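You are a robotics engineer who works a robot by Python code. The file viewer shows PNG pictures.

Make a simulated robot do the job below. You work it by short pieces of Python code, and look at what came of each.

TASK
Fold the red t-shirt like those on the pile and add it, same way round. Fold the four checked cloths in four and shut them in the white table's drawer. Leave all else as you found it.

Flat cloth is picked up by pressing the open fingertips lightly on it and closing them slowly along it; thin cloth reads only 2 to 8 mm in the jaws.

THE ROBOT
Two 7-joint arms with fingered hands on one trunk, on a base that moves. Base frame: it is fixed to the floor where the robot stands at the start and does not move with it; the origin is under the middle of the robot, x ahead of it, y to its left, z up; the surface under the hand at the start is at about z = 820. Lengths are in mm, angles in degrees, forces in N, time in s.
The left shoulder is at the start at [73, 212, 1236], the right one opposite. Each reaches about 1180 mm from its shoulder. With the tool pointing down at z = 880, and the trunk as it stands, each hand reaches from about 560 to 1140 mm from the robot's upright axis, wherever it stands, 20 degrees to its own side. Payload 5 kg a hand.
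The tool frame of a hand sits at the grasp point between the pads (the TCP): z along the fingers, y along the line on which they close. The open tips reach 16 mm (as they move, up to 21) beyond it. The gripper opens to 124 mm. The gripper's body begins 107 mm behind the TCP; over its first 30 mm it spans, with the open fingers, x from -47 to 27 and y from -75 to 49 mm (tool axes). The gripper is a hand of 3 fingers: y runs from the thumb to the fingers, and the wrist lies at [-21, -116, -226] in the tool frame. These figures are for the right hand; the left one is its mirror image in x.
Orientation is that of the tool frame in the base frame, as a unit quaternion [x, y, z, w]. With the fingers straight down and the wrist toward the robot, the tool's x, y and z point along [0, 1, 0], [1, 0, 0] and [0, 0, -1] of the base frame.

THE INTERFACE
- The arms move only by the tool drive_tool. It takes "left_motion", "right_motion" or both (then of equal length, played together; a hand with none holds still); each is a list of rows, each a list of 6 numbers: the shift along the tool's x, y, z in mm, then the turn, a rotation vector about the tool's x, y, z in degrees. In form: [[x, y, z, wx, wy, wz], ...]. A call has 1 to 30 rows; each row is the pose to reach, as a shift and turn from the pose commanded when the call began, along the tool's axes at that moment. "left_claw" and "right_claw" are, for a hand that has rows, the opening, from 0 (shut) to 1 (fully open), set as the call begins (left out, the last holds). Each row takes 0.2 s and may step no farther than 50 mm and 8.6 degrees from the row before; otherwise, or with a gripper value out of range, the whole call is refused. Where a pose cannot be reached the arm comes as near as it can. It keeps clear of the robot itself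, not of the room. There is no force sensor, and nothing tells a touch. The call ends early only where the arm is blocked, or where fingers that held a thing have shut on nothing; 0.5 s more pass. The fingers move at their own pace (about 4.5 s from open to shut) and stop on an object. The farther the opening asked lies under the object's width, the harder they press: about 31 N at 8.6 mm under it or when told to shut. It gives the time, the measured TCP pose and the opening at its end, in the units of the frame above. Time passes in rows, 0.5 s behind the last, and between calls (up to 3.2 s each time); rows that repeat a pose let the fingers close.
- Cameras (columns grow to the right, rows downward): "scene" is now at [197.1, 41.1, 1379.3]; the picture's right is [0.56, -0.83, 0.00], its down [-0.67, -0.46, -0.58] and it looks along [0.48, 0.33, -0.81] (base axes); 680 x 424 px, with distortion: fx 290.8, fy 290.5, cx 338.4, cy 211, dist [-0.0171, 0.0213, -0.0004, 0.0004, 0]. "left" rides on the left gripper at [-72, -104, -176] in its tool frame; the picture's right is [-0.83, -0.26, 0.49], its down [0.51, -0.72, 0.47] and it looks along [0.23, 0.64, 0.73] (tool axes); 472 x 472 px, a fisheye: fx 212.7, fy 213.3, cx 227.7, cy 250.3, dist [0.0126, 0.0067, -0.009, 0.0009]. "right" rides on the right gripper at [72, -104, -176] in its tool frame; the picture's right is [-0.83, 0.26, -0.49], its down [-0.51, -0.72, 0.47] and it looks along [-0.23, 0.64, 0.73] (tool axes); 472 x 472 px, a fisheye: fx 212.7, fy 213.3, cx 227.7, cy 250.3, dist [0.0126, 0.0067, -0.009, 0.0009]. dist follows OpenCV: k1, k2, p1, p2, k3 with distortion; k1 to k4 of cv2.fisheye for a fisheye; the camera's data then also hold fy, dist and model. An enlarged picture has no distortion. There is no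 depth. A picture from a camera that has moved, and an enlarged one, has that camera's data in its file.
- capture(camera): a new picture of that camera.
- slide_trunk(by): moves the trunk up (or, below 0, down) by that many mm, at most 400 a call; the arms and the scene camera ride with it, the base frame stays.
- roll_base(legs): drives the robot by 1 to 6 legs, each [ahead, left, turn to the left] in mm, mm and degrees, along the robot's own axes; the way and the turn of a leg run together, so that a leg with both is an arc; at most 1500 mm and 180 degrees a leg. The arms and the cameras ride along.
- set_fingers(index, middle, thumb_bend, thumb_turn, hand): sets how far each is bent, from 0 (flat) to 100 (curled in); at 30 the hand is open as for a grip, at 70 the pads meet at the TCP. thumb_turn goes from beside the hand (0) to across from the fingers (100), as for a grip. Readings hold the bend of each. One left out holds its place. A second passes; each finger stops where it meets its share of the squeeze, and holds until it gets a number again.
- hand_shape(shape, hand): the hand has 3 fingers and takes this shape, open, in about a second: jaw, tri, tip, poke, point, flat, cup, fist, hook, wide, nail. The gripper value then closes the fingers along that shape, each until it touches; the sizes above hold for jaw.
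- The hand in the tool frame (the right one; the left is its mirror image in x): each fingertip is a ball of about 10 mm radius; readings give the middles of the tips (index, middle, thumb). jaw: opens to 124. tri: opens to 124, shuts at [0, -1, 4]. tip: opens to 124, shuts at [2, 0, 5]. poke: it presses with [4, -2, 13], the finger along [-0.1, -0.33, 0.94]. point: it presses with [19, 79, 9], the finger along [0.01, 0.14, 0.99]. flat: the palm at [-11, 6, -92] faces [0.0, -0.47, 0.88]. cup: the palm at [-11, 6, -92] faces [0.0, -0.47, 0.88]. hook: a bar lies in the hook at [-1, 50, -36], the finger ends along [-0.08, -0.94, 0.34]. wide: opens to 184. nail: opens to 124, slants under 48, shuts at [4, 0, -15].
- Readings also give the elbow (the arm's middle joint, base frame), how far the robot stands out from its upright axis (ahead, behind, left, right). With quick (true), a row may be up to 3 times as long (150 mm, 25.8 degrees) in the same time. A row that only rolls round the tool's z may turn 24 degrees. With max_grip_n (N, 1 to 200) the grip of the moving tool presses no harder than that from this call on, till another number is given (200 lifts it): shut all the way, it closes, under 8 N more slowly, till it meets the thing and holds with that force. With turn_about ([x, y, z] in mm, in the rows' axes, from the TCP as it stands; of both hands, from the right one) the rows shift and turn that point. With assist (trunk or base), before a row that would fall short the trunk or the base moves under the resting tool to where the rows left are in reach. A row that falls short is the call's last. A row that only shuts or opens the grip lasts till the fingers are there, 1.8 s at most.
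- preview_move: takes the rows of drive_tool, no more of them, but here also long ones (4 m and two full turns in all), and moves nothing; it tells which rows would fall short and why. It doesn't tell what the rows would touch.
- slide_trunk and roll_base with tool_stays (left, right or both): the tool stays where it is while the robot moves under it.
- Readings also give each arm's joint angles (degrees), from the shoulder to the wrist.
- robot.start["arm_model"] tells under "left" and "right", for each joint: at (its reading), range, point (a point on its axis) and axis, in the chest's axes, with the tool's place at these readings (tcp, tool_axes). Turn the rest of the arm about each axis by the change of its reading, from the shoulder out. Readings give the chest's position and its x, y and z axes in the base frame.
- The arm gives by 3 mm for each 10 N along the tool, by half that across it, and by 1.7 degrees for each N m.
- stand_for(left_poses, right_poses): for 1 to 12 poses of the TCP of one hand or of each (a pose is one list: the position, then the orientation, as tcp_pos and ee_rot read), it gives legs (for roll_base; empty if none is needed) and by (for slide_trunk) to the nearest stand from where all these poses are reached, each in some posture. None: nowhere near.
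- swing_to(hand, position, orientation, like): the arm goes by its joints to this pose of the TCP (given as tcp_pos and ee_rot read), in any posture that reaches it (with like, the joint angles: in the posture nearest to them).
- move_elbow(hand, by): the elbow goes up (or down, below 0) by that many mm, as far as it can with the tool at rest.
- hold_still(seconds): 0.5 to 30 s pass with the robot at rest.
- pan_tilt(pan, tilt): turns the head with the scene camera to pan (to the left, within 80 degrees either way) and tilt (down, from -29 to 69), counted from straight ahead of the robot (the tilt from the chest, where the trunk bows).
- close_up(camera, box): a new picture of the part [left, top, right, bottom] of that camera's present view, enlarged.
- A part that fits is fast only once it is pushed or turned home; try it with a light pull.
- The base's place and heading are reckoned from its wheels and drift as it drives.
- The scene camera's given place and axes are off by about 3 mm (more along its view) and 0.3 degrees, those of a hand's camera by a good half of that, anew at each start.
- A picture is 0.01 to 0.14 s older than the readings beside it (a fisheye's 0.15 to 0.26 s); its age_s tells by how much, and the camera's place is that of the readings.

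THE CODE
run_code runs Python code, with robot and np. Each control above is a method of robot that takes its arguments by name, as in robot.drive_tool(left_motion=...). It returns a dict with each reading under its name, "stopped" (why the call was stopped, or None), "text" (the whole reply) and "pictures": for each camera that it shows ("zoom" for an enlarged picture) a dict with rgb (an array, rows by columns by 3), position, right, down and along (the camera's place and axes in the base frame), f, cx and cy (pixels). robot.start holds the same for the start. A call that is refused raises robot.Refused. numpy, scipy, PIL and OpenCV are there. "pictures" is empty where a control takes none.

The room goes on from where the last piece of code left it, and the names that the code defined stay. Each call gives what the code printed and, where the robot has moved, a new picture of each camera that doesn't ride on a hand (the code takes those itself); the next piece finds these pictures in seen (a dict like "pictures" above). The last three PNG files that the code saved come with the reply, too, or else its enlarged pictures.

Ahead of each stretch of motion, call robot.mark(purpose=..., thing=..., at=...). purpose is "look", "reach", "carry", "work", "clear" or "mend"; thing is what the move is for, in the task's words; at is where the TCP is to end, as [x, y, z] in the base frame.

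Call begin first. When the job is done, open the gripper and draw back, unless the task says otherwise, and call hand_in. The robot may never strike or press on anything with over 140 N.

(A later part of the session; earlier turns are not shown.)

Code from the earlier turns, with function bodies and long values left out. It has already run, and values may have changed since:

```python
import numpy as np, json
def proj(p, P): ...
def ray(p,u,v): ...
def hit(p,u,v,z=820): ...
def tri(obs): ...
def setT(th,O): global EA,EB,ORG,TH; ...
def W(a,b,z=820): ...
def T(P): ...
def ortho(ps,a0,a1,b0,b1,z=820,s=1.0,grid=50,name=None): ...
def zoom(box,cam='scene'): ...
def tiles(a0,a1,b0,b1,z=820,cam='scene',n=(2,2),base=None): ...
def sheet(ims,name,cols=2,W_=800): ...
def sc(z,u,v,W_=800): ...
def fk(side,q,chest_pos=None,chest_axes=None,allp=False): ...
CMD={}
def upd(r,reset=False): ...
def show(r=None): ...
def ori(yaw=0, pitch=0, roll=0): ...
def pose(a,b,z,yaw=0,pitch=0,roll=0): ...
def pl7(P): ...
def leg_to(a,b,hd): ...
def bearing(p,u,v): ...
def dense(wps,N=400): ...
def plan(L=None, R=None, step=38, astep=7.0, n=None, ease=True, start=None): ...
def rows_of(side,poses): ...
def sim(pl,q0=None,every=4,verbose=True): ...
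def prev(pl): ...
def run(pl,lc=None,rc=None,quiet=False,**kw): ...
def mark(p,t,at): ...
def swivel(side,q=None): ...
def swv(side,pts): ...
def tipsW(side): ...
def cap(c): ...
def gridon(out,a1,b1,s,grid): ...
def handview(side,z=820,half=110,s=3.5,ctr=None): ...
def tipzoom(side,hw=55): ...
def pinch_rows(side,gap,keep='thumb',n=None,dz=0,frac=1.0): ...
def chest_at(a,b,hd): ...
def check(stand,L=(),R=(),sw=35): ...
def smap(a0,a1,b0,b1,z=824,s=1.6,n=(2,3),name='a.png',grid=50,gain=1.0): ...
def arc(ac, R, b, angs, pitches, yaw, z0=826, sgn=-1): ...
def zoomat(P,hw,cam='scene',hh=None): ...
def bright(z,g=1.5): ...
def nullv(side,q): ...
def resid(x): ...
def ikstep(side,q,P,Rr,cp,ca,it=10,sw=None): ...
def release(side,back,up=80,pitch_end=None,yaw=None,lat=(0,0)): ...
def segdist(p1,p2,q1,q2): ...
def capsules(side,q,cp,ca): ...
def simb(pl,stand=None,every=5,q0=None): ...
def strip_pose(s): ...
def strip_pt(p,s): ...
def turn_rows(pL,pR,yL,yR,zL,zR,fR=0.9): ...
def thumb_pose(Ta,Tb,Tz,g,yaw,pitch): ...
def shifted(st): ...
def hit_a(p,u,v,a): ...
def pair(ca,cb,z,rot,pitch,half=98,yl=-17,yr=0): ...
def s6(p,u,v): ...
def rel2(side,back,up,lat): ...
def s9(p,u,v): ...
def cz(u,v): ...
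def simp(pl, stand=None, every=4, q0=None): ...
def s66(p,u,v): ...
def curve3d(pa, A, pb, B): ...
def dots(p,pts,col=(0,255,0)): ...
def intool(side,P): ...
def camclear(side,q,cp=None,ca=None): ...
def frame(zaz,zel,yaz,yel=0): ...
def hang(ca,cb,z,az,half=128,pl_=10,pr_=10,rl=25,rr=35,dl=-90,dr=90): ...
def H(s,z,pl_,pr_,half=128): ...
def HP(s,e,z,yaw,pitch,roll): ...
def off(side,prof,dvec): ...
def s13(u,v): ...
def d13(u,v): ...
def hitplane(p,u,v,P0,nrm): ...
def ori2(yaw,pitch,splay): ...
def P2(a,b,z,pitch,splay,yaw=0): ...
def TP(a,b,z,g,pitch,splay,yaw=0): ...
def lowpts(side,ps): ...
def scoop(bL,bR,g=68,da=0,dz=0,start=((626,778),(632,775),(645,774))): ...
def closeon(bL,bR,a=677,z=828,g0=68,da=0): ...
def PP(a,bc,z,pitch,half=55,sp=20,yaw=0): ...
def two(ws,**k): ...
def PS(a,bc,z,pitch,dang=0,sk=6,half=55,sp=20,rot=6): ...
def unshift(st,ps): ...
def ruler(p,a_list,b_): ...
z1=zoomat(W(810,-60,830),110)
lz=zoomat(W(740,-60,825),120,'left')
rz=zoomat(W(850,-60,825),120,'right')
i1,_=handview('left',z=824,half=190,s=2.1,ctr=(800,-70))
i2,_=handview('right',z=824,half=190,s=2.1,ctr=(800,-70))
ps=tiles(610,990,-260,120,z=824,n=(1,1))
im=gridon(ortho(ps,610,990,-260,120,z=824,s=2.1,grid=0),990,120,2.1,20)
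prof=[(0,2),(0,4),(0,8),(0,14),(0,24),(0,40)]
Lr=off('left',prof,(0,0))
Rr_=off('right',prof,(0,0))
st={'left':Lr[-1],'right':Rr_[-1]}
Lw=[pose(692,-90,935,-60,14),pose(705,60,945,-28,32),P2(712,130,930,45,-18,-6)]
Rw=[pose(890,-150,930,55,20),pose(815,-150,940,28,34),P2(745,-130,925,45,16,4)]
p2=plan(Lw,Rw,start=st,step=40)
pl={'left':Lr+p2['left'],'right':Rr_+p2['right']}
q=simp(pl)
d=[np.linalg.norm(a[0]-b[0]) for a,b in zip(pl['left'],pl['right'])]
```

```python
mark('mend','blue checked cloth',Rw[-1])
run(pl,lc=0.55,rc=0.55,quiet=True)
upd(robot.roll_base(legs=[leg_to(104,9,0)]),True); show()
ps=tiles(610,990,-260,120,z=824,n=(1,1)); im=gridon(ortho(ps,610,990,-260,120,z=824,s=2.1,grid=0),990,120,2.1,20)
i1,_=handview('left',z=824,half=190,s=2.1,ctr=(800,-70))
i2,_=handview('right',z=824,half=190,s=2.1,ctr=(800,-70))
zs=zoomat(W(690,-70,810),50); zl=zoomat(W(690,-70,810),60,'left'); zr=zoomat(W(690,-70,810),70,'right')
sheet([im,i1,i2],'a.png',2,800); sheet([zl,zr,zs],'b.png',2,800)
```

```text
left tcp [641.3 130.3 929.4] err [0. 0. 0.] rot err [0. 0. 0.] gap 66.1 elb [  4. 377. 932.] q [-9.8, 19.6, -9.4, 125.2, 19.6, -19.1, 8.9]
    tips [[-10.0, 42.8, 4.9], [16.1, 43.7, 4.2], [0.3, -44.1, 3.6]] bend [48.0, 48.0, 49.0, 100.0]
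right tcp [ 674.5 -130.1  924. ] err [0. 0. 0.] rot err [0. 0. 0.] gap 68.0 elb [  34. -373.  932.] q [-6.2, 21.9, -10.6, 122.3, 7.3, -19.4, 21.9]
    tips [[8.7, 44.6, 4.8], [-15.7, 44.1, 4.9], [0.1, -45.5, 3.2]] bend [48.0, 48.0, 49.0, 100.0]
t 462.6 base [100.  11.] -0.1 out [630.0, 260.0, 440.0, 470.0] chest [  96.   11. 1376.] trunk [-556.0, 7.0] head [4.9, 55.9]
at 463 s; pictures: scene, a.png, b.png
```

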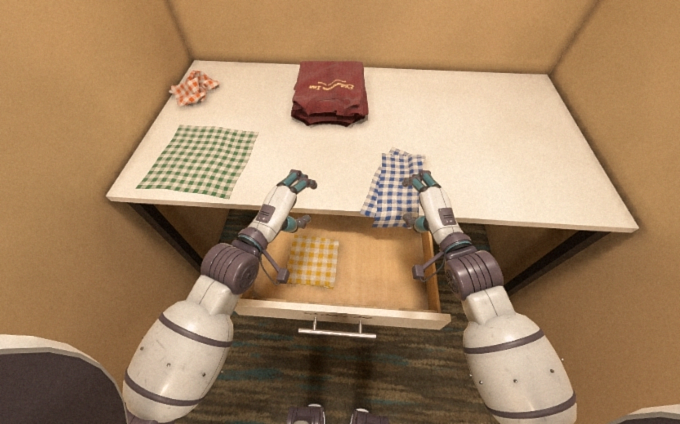

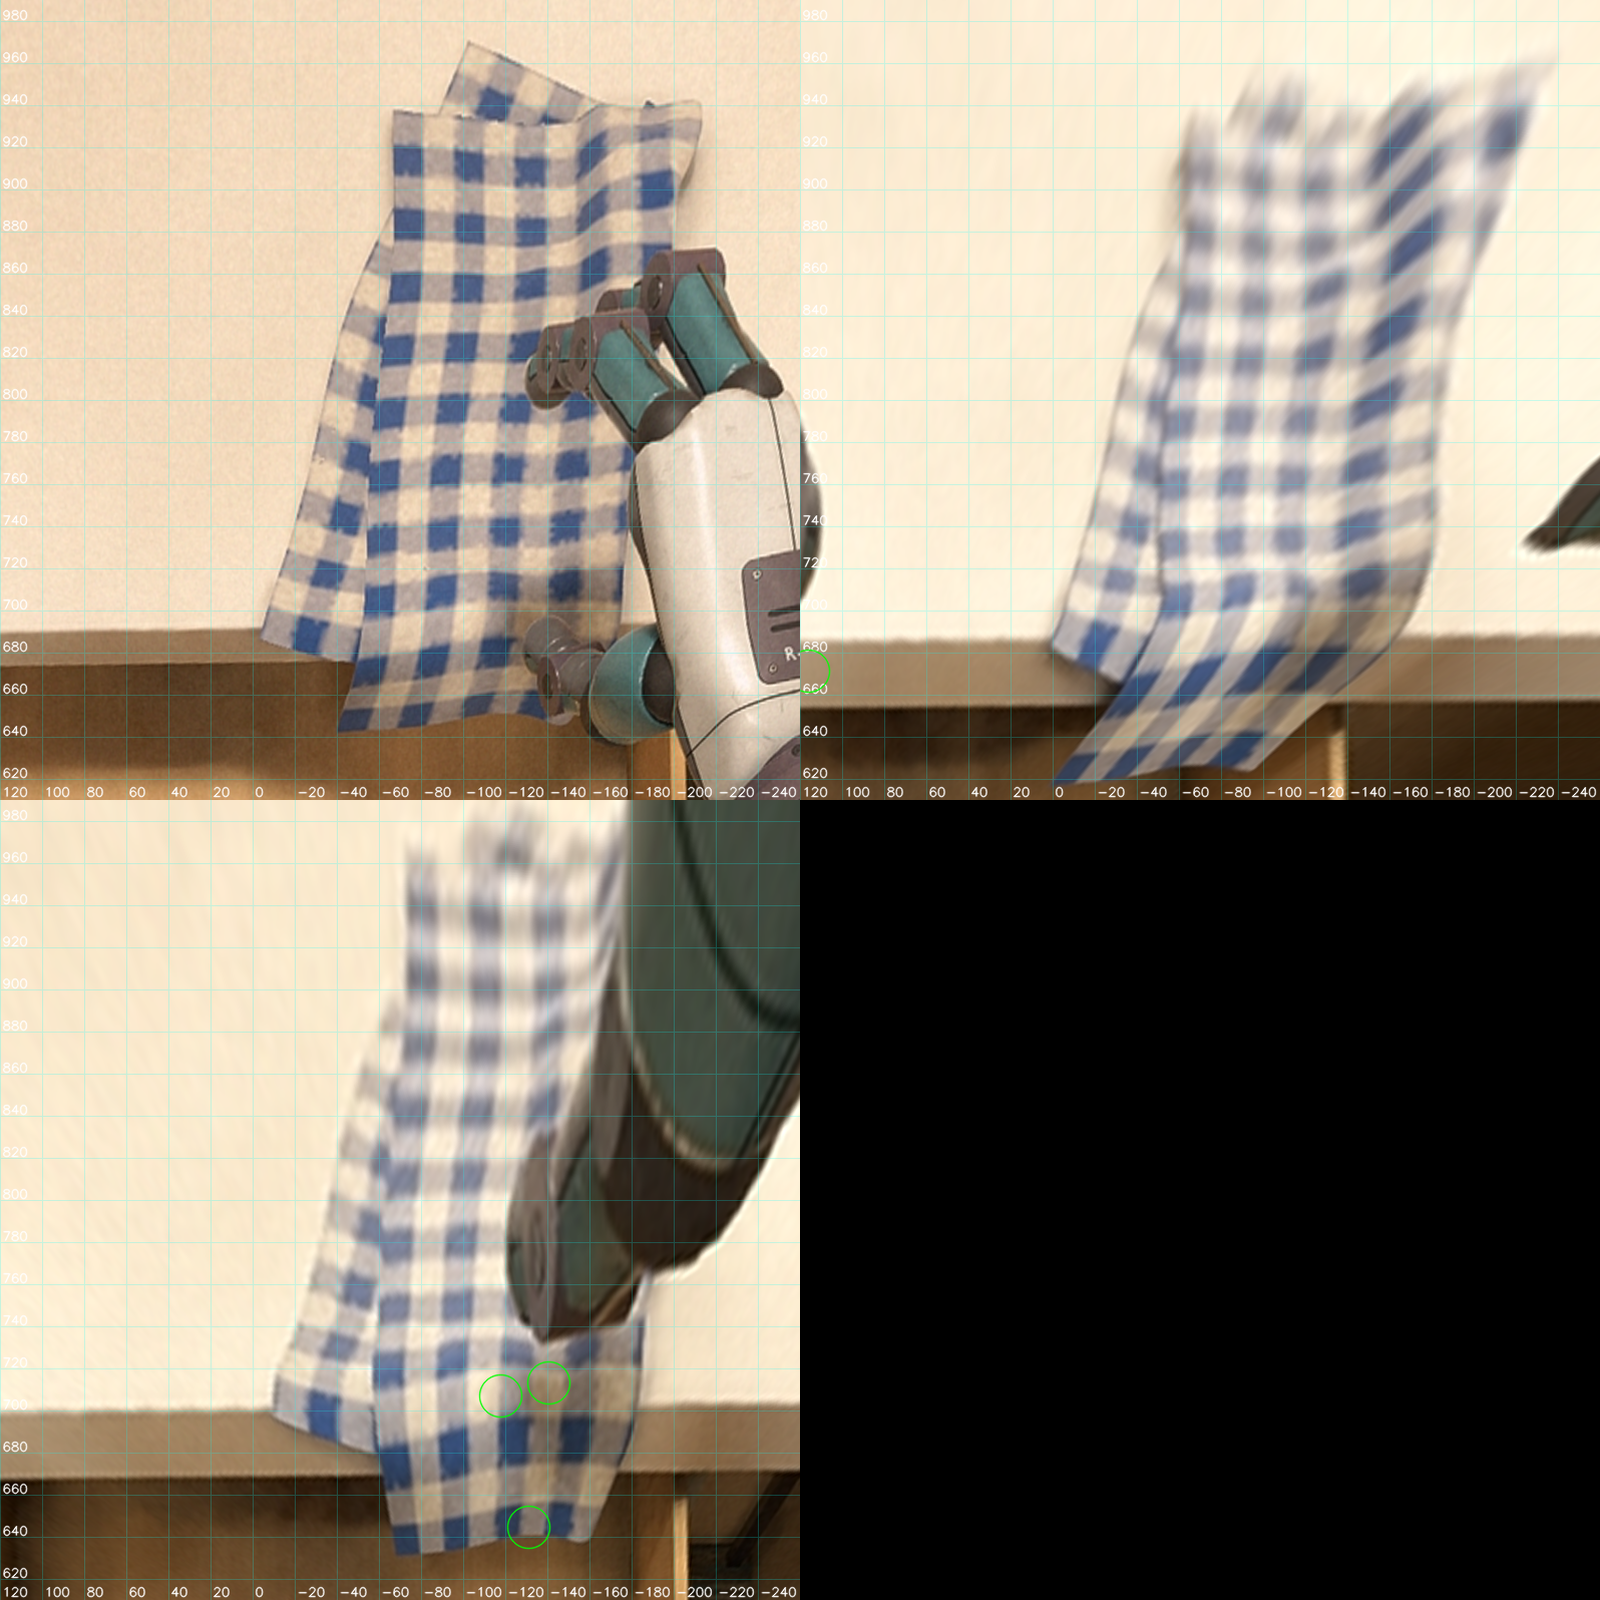

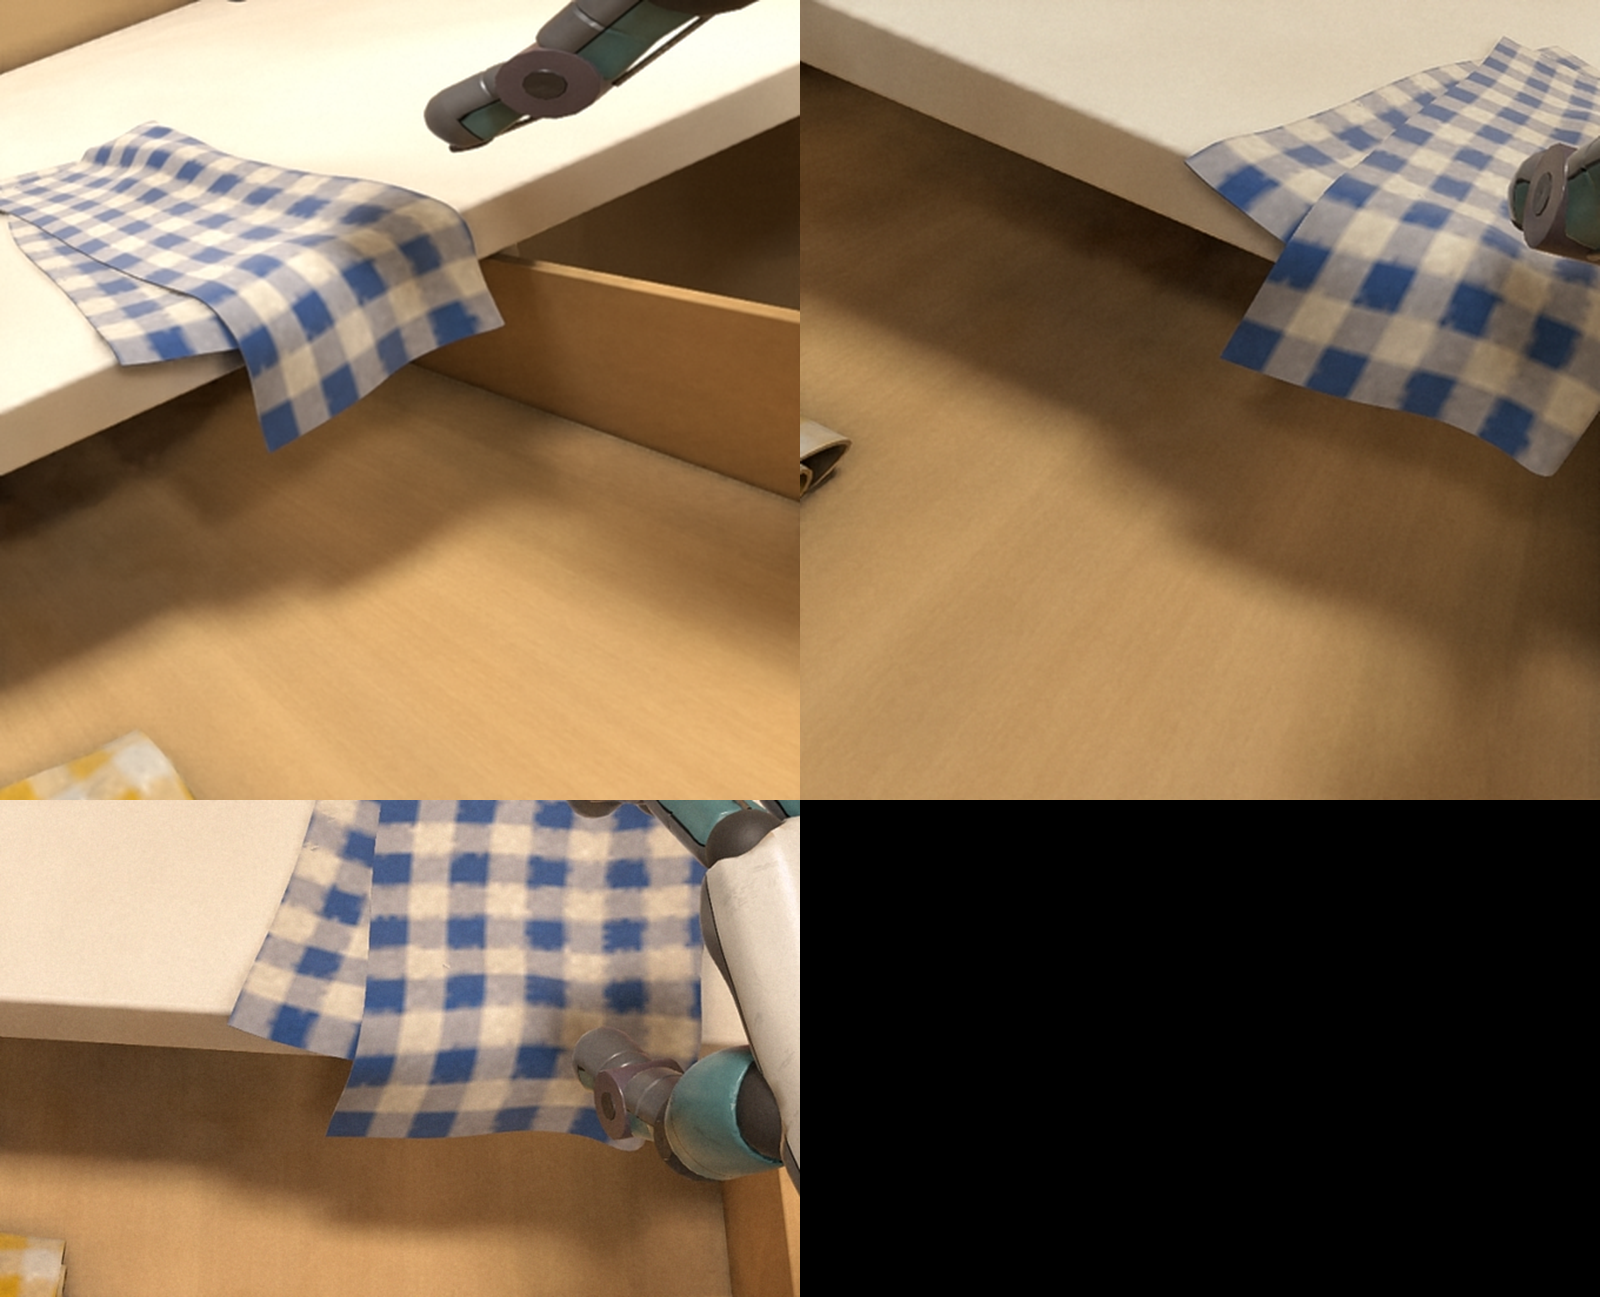

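```python
for nm,o in {'top corner':[sc(zl,272,452),sc(zr,421,357),sc(zs,328,336)],'bottom corner':[sc(zl,121,364),sc(zr,384,161),sc(zs,229,223)],'fold end':[sc(zl,504,324),sc(zr,750,476),sc(zs,635,350)]}.items():
    X,e=tri(o); print(nm,T(X).round(),np.round(e,1), 'hands only',T(tri(o[:2])[0]).round(), 'R+S',T(tri(o[1:])[0]).round())
print(T(hit(*sc(zr,0,12),820)).round(),T(hit(*sc(zr,370,152),820)).round(), T(hit(*sc(zl,0,415),820)).round(),T(hit(*sc(zl,790,62),820)).round())
```

```text
top corner [682. -48. 767.] [1.6 6.2 4.6] hands only [687. -49. 765.] R+S [678. -49. 773.]
bottom corner [696.  -6. 818.] [1.9 6.  4.3] hands only [701.  -7. 817.] R+S [693.  -7. 822.]
fold end [ 680. -164.  777.] [2.3 7.8 5.9] hands only [ 689. -171.  772.] R+S [ 661. -159.  802.]
[694. 143. 820.] [704.  -0. 820.] [690.  52. 820.] [ 698. -365.  820.]
at 463 s; pictures: none, as the robot has not moved
```

```python
X,e=tri([sc(zl,547,82),sc(zs,607,300)]); print('thumb joint',intool('right',X).round(),e)
g=96
path=[(640,756,49),(660,751,49),(680,750,49),(697,752,49),(699,763,49),(695,774,49),(682,778,49),(669,785,50),(660,796,50),(655,810,50),(654,820,50),(654,827,50)]
sco=[TP(a,-68,z,g,p,16) for a,z,p in path]
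for w in (sco[0],sco[3],sco[-1]): print(T(w[0]).round(),lowpts('right',w),'fingers',[T(w[0]+w[1].apply([x,g/2+10,4.5])).round() for x in (9,-16)])
w=TP(632,-110,775,68,50,20); print('std',lowpts('right',w))
p1=plan(R=[TP(632,-85,830,g,47,16),TP(630,-70,778,g,49,16),sco[0]],step=26)
pl={'right':p1['right']+sco[1:]}
print(len(pl['right'])); prev(pl); simp({'right':pl['right'][:len(p1['right'])]}); simp(pl)
print(robot.start['arm_model']['right']['range'])
```

```text
thumb joint [ 15. -58. -15.] [0.4523734223856391, 0.45237342238568745]
[676. -69. 802.] {'wrist': array([ 440., -151.,  853.]), 'cam': array([465., -48., 847.]), 'body': array([ 556., -108.,  816.])} fingers [array([715., -59., 844.]), array([721., -83., 840.])]
[733. -69. 798.] {'wrist': array([ 497., -151.,  849.]), 'cam': array([522., -48., 843.]), 'body': array([ 613., -108.,  812.])} fingers [array([772., -59., 840.]), array([778., -83., 836.])]
[689. -69. 873.] {'wrist': array([ 453., -151.,  920.]), 'cam': array([477., -48., 915.]), 'body': array([ 569., -108.,  886.])} fingers [array([728., -59., 917.]), array([733., -83., 912.])]
std {'wrist': array([ 426., -208.,  854.]), 'cam': array([ 446., -104.,  853.]), 'body': array([ 540., -157.,  821.])}
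20
preview: every row is in reach
right plain: elbow end [  12. -247.  907.] b range -361.0 -247.0 z min 907.0 q [ -8.   6. -11. 105.  -4.  -0.  17.] e 0.0
right plain: elbow end [  23. -254.  905.] b range -361.0 -247.0 z min 898.0 q [ -7.   7. -12. 113.  -3.  -8.  17.] e 0.0
[[-66.0, 170.0], [-23.0, 147.0], [-147.0, 147.0], [2.0, 144.0], [-164.0, 164.0], [-115.0, 115.0], [-172.0, 172.0]]
at 463 s; pictures: scene
```

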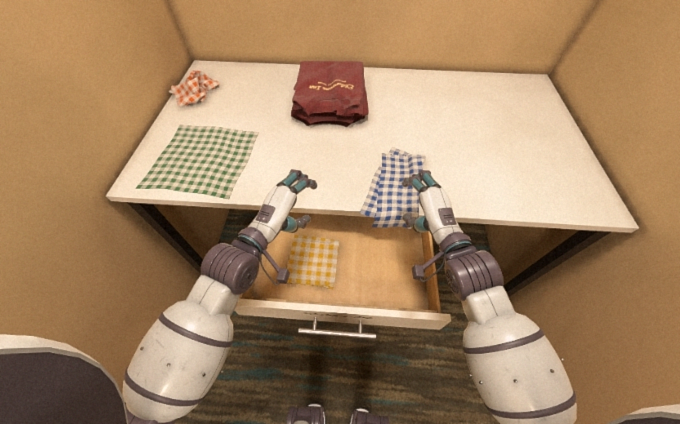

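```python
g=104
sco=[TP(a,-67,z,g,p,21) for a,z,p in path]
p1=plan(R=[TP(632,-85,830,g,47,20),TP(630,-70,778,g,49,21),sco[0]],step=26)
pl={'right':p1['right']+sco[1:]}
mark('mend','blue checked cloth',sco[-1])
run(pl,rc=0.84)
zs=zoomat(W(680,-70,830),40); zl=zoomat(W(680,-70,830),40,'left'); zr=zoomat(W(670,-70,830),70,'right')
sheet([zl,zr,zs],'b.png',2,800)
```

```text
left tcp [640.  130.4 930. ] err [-1.3  0.1  0.6] rot err [-0.1 -0.1 -0. ] gap 66.1 elb [  4. 377. 932.] q [-9.8, 19.6, -9.4, 125.2, 19.6, -19.1, 8.9]
    tips [[-10.0, 42.8, 4.9], [16.1, 43.7, 4.2], [0.3, -44.1, 3.6]] bend [48.0, 48.0, 49.0, 100.0]
right tcp [690.5 -68.2 877. ] err [-1.2 -0.1  0.7] rot err [ 0.1 -0.1  0.2] gap 102.6 elb [  36. -293.  909.] q [-5.3, 12.1, -13.5, 112.5, 2.8, -7.1, 18.8]
    tips [[8.9, 62.2, 5.4], [-16.2, 62.4, 4.6], [-0.5, -63.5, 1.9]] bend [36.0, 37.0, 37.0, 98.0]
t 466.9 base [100.  11.] -0.1 out [650.0, 260.0, 440.0, 380.0] chest [  94.   10. 1376.] trunk [-556.0, 7.0] head [4.9, 55.9]
at 467 s; pictures: scene, b.png
```

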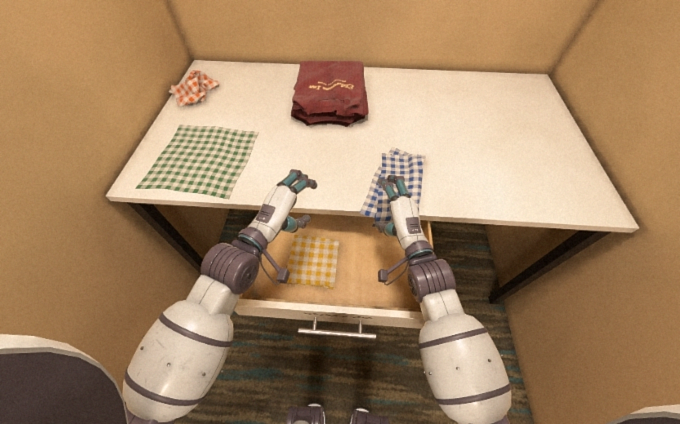

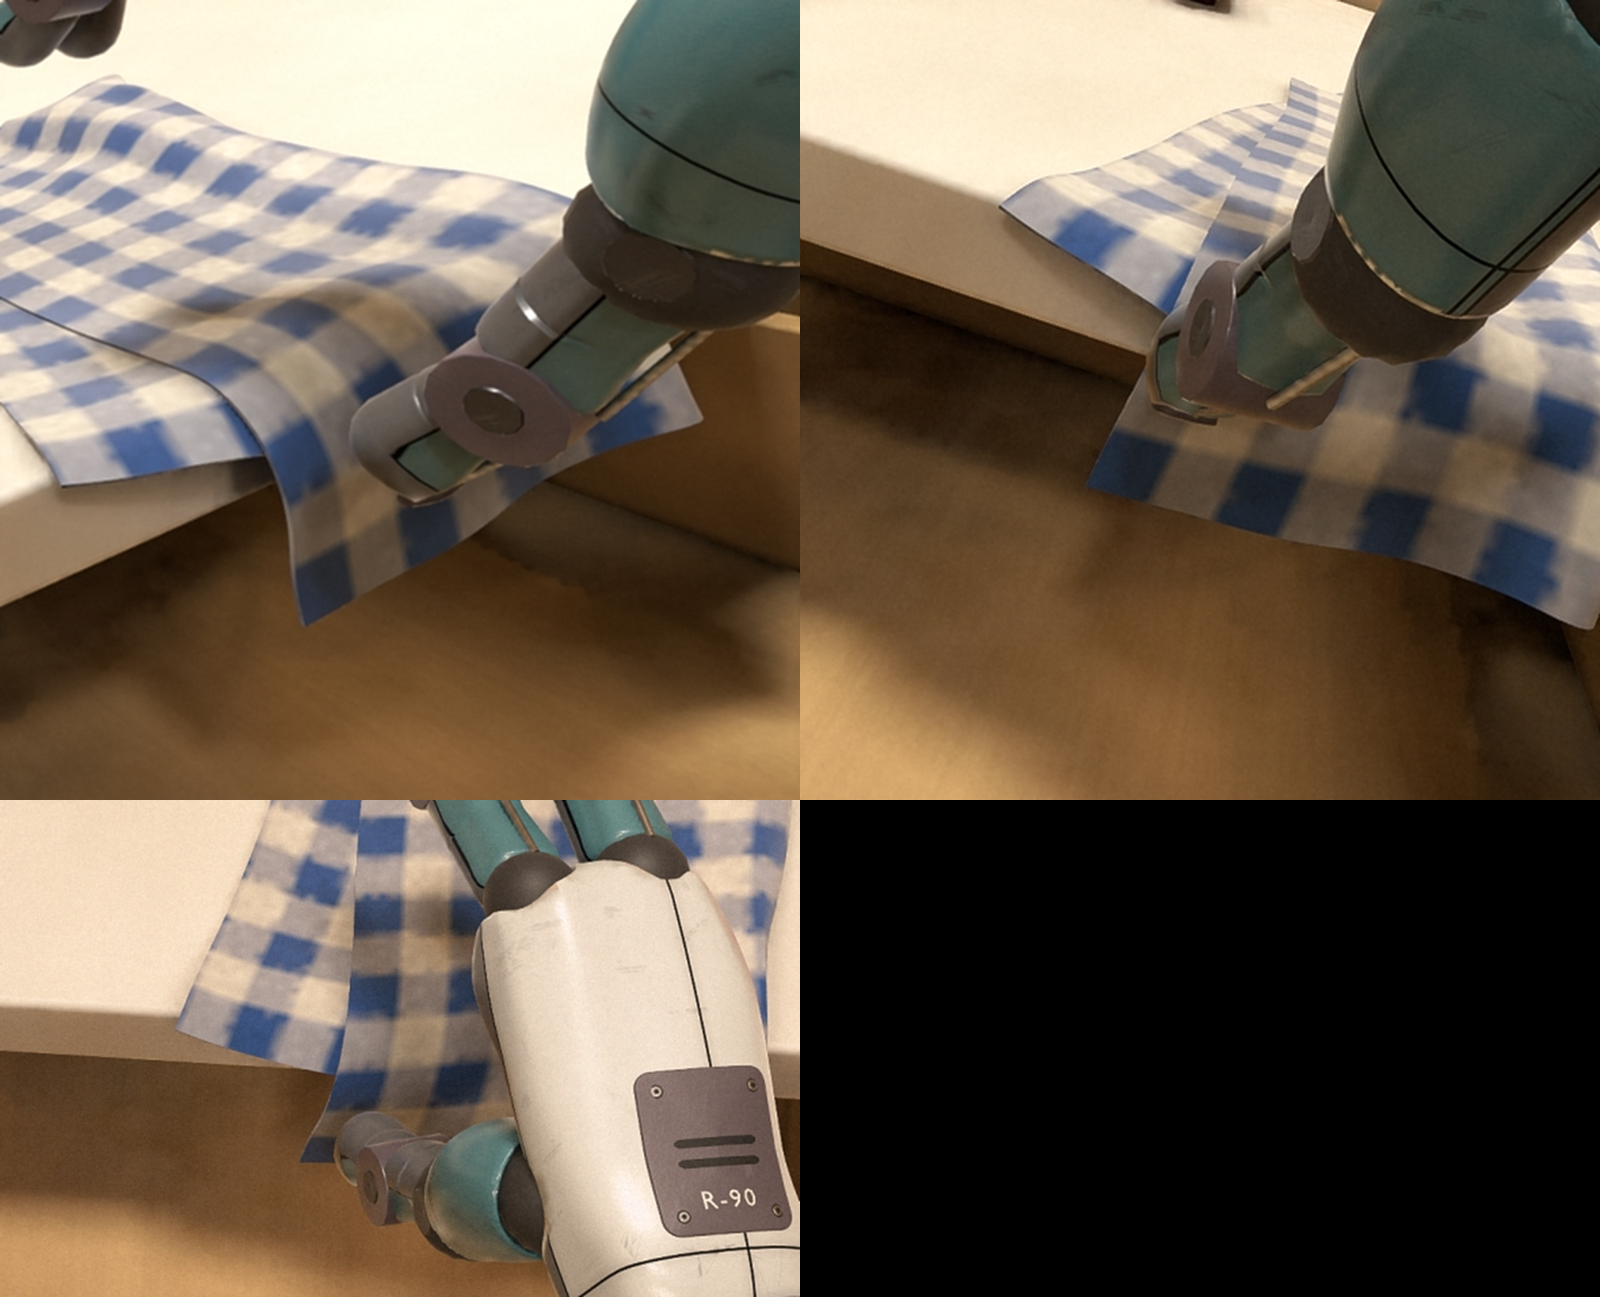

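```python
for nm,o in {'top corner':[sc(zl,305,626),sc(zr,288,486),sc(zs,300,362)],'bottom corner':[sc(zl,63,487),sc(zr,200,208),sc(zs,176,229)]}.items():
    X,e=tri(o); print(nm,T(X).round(),np.round(e,1), 'hands only',T(tri(o[:2])[0]).round(), 'R+S',T(tri([o[1],o[2]])[0]).round(),'L+S',T(tri([o[0],o[2]])[0]).round())
print('fold end',T(tri([sc(zl,702,422),sc(zr,795,628)])[0]).round())
print('thumb joint',T(tri([sc(zl,492,408),sc(zr,403,325)])[0]).round(),T(tri([sc(zl,492,408),sc(zs,372,385)])[0]).round(),T(tri([sc(zr,403,325),sc(zs,372,385)])[0]).round(), T(CMD['right'][0]+CMD['right'][1].apply([15,-72,-19])).round())
print('tips',[T(t).round() for t in tipsW('right')])
# table's top and lower edge in the right camera
for uv in [(0,145),(195,203)]: print(T(hit(*sc(zr,*uv),820)).round())
for uv in [(0,240),(340,352)]: print(T(hit(*sc(zr,*uv),794)).round())
sheet([dots(zl,tipsW('right')),dots(zr,tipsW('right')),dots(zs,tipsW('right'))],'a.png',3,530)
```

```text
top corner [679. -48. 772.] [4.  8.  4.3] hands only [688. -51. 767.] R+S [668. -49. 786.] L+S [677. -45. 770.]
bottom corner [690.  -6. 822.] [4.5 7.7 3.5] hands only [696.  -8. 820.] R+S [685.  -8. 829.] L+S [690.  -4. 818.]
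fold end [ 690. -176.  772.]
thumb joint [636. -65. 839.] [629. -60. 838.] [623. -62. 850.] [628. -61. 836.]
tips [array([732., -58., 923.]), array([738., -82., 918.]), array([651., -68., 827.])]
[708.  49. 820.]
[713.  -4. 820.]
[712.  43. 794.]
[714. -53. 794.]
at 467 s; pictures: a.png
```

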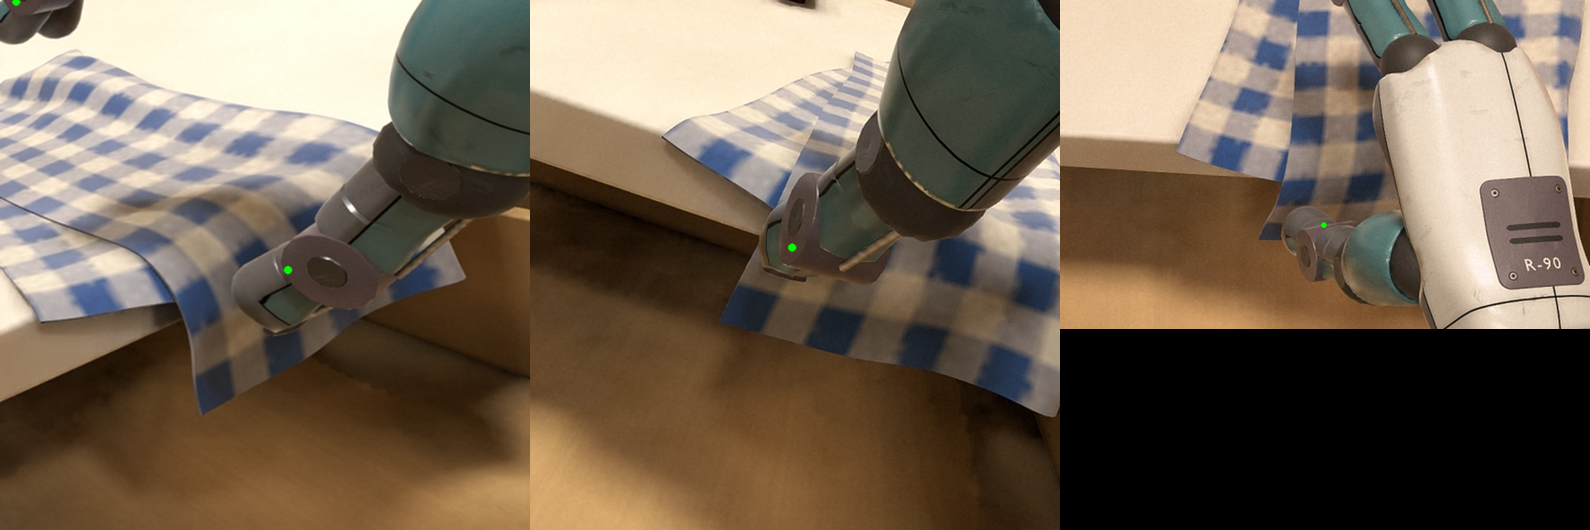

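```python
path=[(649,812,50),(646,790,49),(648,768,49),(660,754,49),(682,751,49),(701,752,49),(704,765,49),(702,777,49),(694,781,49),(686,786,49),(679,795,50),(673,806,50),(669,817,50),(667,828,50)]
sco=[TP(a,-67-6*min(1,i/3),z,g,p,21) for i,(a,z,p) in enumerate(path)]
run({'right':sco})
zs=zoomat(W(680,-70,830),40); zl=zoomat(W(680,-70,830),40,'left'); zr=zoomat(W(670,-70,830),70,'right')
sheet([zl,zr,zs],'b.png',2,800)
```

```text
left tcp [639.9 130.4 929.9] err [-1.4  0.1  0.5] rot err [-0.1 -0.1 -0. ] gap 66.1 elb [  4. 377. 932.] q [-9.8, 19.6, -9.4, 125.2, 19.6, -19.1, 8.9]
    tips [[-10.0, 42.8, 4.9], [16.1, 43.7, 4.2], [0.3, -44.1, 3.6]] bend [48.0, 48.0, 49.0, 100.0]
right tcp [703.1 -74.  878.2] err [-1.6  0.1  0.9] rot err [-0.  -0.   0.1] gap 102.6 elb [  48. -299.  908.] q [-3.8, 12.8, -13.4, 111.4, 3.7, -7.3, 19.0]
    tips [[8.9, 62.2, 5.4], [-16.2, 62.4, 4.6], [-0.5, -63.5, 1.9]] bend [36.0, 37.0, 37.0, 98.0]
t 470.2 base [100.  11.] -0.1 out [660.0, 260.0, 440.0, 390.0] chest [  94.   10. 1376.] trunk [-556.0, 7.0] head [4.9, 55.9]
at 470 s; pictures: scene, b.png
```

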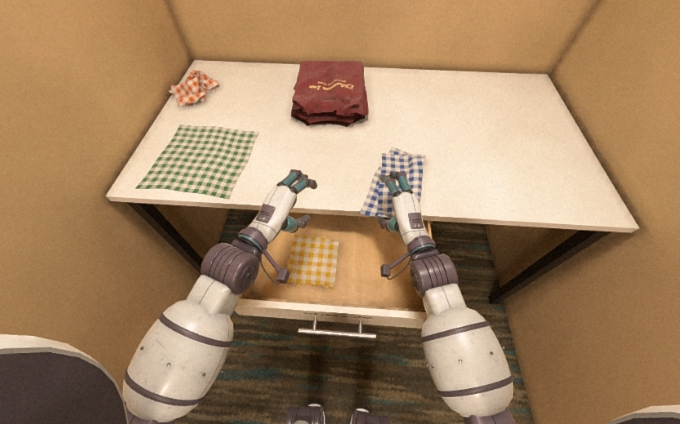

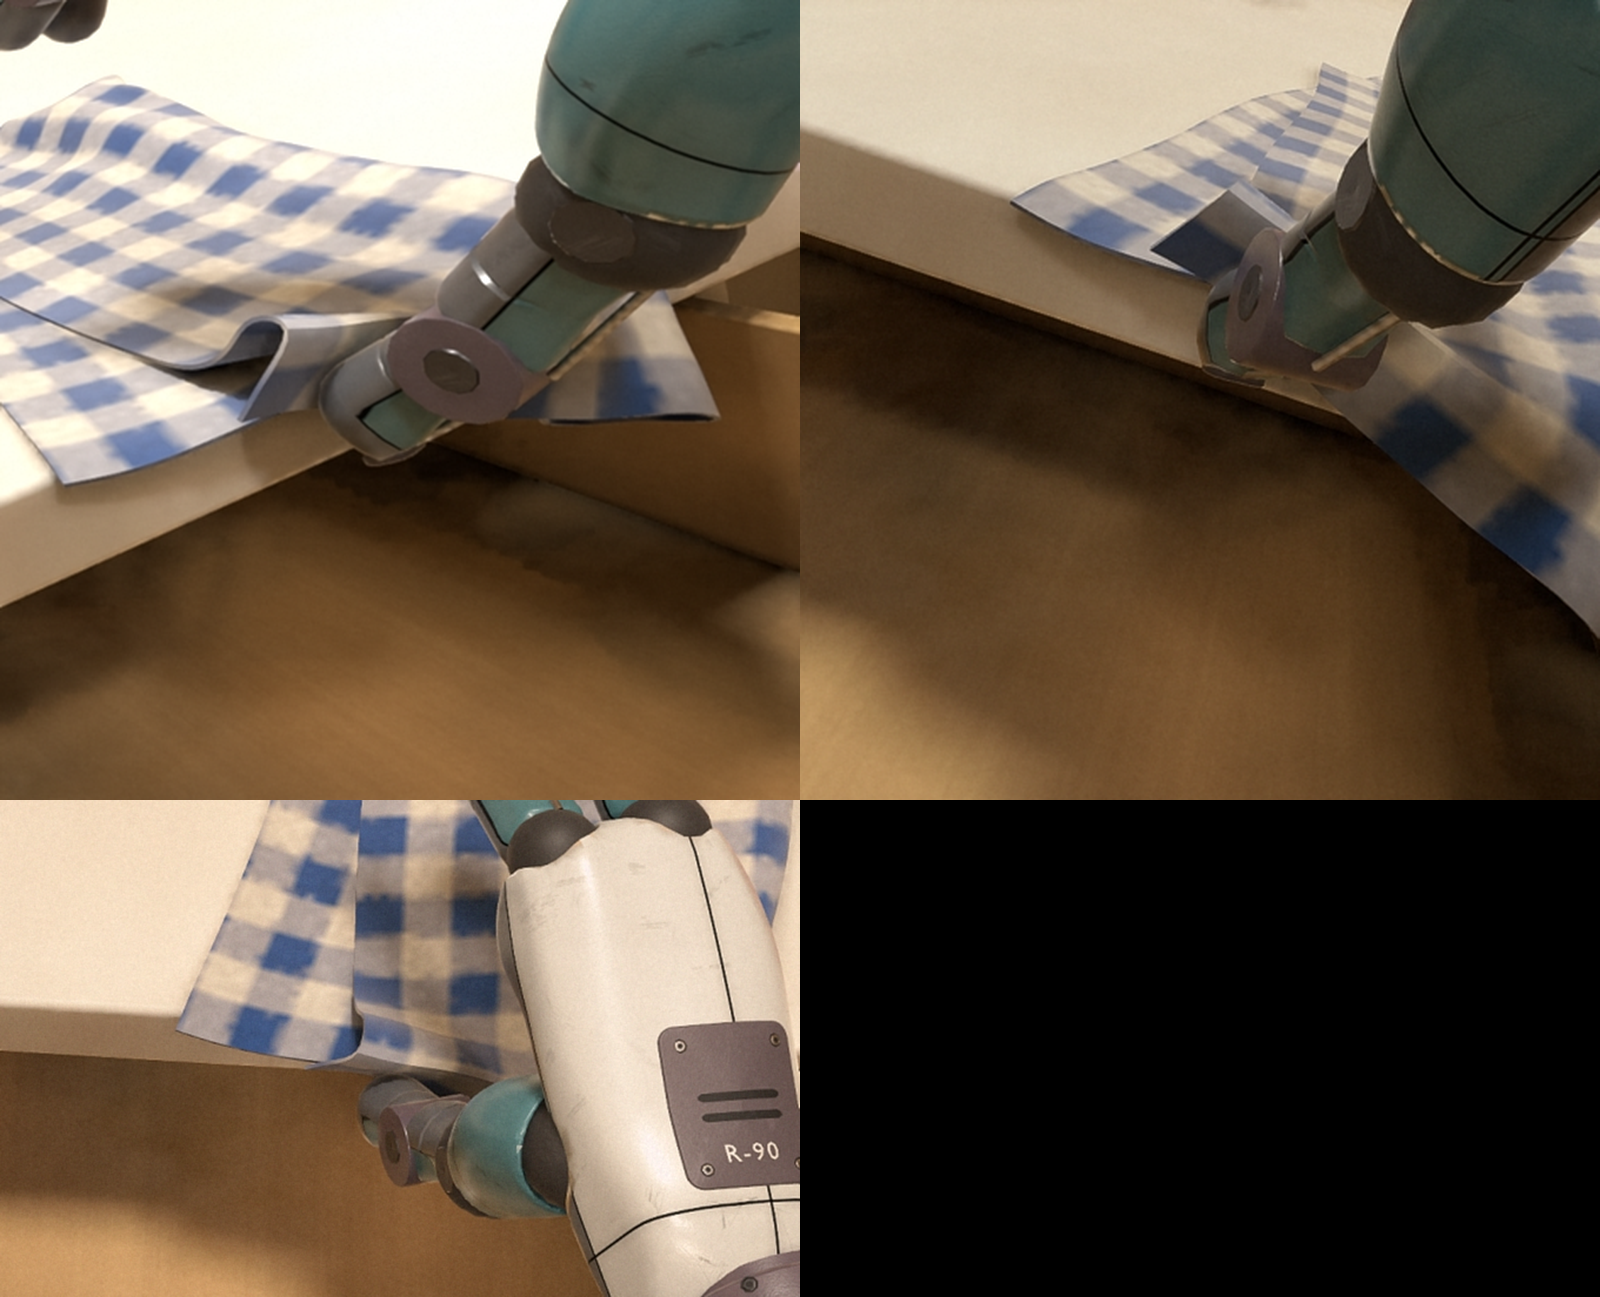

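```python
for nm,o in {'corner':[sc(zl,244,417),sc(zr,350,248),sc(zs,305,266)],'apex':[sc(zl,270,317),sc(zr,432,180),sc(zs,358,222)]}.items():
    X,e=tri(o); print(nm,T(X).round(),np.round(e,1), 'hands only',T(tri(o[:2])[0]).round(), 'L+S',T(tri([o[0],o[2]])[0]).round())
for uv in [(190,370),(215,360),(240,330),(270,317),(281,330),(270,365),(244,417)]: 
    w=ray(*sc(zl,*uv)); t=(-50-T(zl['position'])[1])/(w@EB); print(uv,T(zl['position']+t*w).round())
for uv in [(330,318),(400,316)]: print(uv,hit_a(*sc(zl,*uv),684).round())
```

```text
corner [675. -44. 829.] [3.2 6.1 3.3] hands only [680. -46. 827.] L+S [673. -41. 827.]
apex [676. -57. 849.] [3.8 5.5 3. ] hands only [679. -59. 848.] L+S [676. -55. 847.]
(190, 370) [698. -50. 828.]
(215, 360) [688. -50. 833.]
(240, 330) [677. -50. 845.]
(270, 317) [667. -50. 851.]
(281, 330) [665. -50. 848.]
(270, 365) [671. -50. 838.]
(244, 417) [684. -50. 820.]
(330, 318) [684. -79. 834.]
(400, 316) [684. -97. 828.]
at 470 s; pictures: none, as the robot has not moved
```

```python
gs=[max(0,102-5.4*(i+1)) for i in range(21)]
rows=[]
for i,gg in enumerate(gs):
    f=min(1,(i+1)/13); f=f*f*(3-2*f)
    rows.append(TP(667-1*f,-73+3*f,828+5*f,gg,50-31*f,21-13*f))
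for i in (5,10,14,17,20): w=rows[i]; print(round(gs[i]),T(w[0]).round(),[T(w[0]+w[1].apply([x,gs[i]/2+10,4.5])).round() for x in (9,-16)])
prev({'right':rows}); simp({'right':rows})
run({'right':rows},rc=0)
zs=zoomat(W(680,-70,830),40); zl=zoomat(W(680,-70,830),40,'left'); zr=tipzoom('right',55)
sheet([zl,zr,zs],'b.png',2,800)
```

```text
70 [701. -72. 859.] [array([738., -63., 884.]), array([742., -87., 879.])]
43 [694. -71. 847.] [array([725., -61., 855.]), array([726., -86., 851.])]
21 [684. -70. 842.] [array([705., -61., 846.]), array([706., -86., 843.])]
5 [677. -70. 840.] [array([690., -61., 841.]), array([691., -86., 838.])]
0 [674. -70. 839.] [array([685., -61., 839.]), array([686., -86., 836.])]
preview: every row is in reach
right plain: elbow end [  79. -228.  895.] b range -299.0 -227.0 z min 894.0 q [  0.   4. -13. 119.  -5. -54.  17.] e 0.0
left tcp [640.1 130.5 930.2] err [-1.2  0.1  0.8] rot err [-0.1 -0.1 -0. ] gap 66.1 elb [  4. 377. 932.] q [-9.7, 19.6, -9.4, 125.3, 19.6, -19.2, 8.9]
    tips [[-10.0, 42.8, 4.9], [16.1, 43.7, 4.2], [0.3, -44.1, 3.6]] bend [48.0, 48.0, 49.0, 100.0]
right tcp [673.5 -69.8 840.3] err [-1.   0.6  1.2] rot err [-0.2  0.2 -0.2] gap 0.0 elb [ 100. -302.  904.] q [2.9, 13.7, -20.0, 119.1, -6.6, -54.4, 29.8]
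    tips [[8.0, 2.7, 5.3], [-17.8, 0.6, 3.8], [-2.2, -13.4, 3.9]] bend [70.0, 72.0, 70.0, 100.0]
t 474.7 base [100.  11.] -0.1 out [610.0, 260.0, 440.0, 390.0] chest [  94.   10. 1375.] trunk [-556.0, 7.0] head [4.9, 55.9]
at 475 s; pictures: scene, b.png
```

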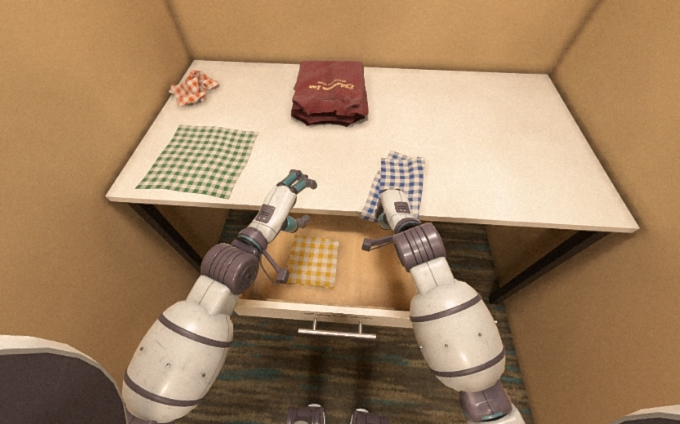

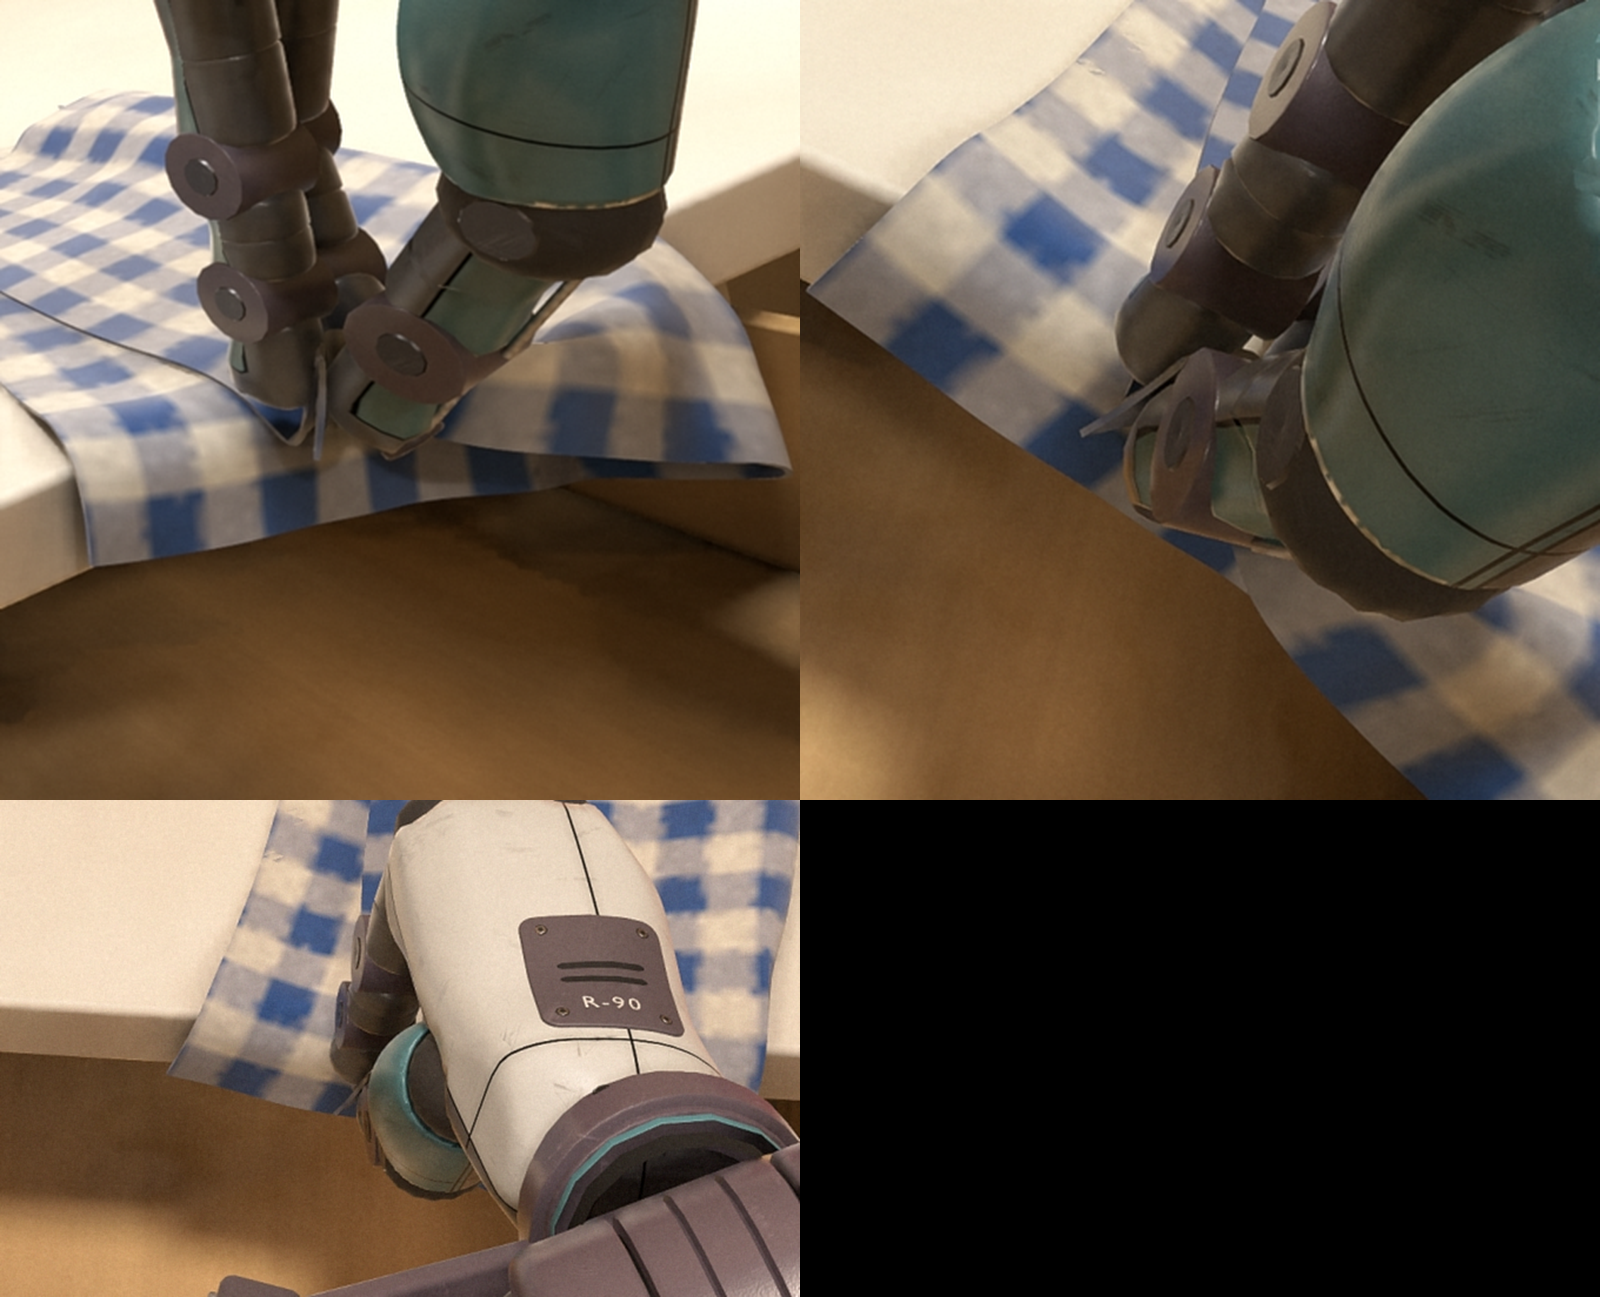

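```python
Rw=[P2(684,-82,888,20,12),P2(698,-130,940,21,20),P2(704,-200,948,22,28),P2(700,-265,915,23,35),P2(692,-303,868,24,40)]
pl=plan(R=Rw,step=26); print(len(pl['right'])); prev(pl); q=simp(pl); print(camclear('right',q['right']),lowpts('right',Rw[-1]))
mark('mend','blue checked cloth',Rw[-1])
run(pl)
ps=tiles(600,1020,-380,80,z=824,n=(1,1)); im=gridon(ortho(ps,600,1020,-380,80,z=824,s=1.75,grid=0),1020,80,1.75,20)
zl=zoomat(W(690,-150,830),75,'left'); zr=zoomat(W(690,-230,830),130,'right')
sheet([im,zl,zr],'b.png',2,800)
```

```text
21
preview: every row is in reach
right plain: elbow end [  93. -549. 1042.] b range -567.0 -304.0 z min 904.0 q [ -1.  47.  -8. 102.  99. -21. -21.] e 0.0
(106, 0) {'wrist': array([ 521., -464.,  967.]), 'cam': array([ 523., -361.,  991.]), 'body': array([ 599., -379.,  909.])}
left tcp [640.1 130.5 930.3] err [-1.2  0.1  0.9] rot err [-0.1 -0.1 -0. ] gap 66.1 elb [  4. 377. 932.] q [-9.8, 19.6, -9.4, 125.2, 19.6, -19.1, 8.9]
    tips [[-10.0, 42.8, 4.9], [16.1, 43.7, 4.2], [0.3, -44.1, 3.6]] bend [48.0, 48.0, 49.0, 100.0]
right tcp [ 690.5 -303.1  869.6] err [-1.5 -0.1  1.6] rot err [ 0.   0.3 -0.1] gap 0.0 elb [  93. -551. 1045.] q [-1.4, 47.5, -7.8, 102.5, 100.5, -21.2, -21.7]
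    tips [[8.5, 1.9, 4.7], [-17.8, 0.6, 3.8], [-1.7, -12.5, 3.8]] bend [70.0, 72.0, 70.0, 100.0]
t 480.0 base [100.  11.] -0.1 out [630.0, 260.0, 440.0, 650.0] chest [  93.   11. 1376.] trunk [-556.0, 7.0] head [4.9, 55.9]
at 480 s; pictures: scene, b.png
```

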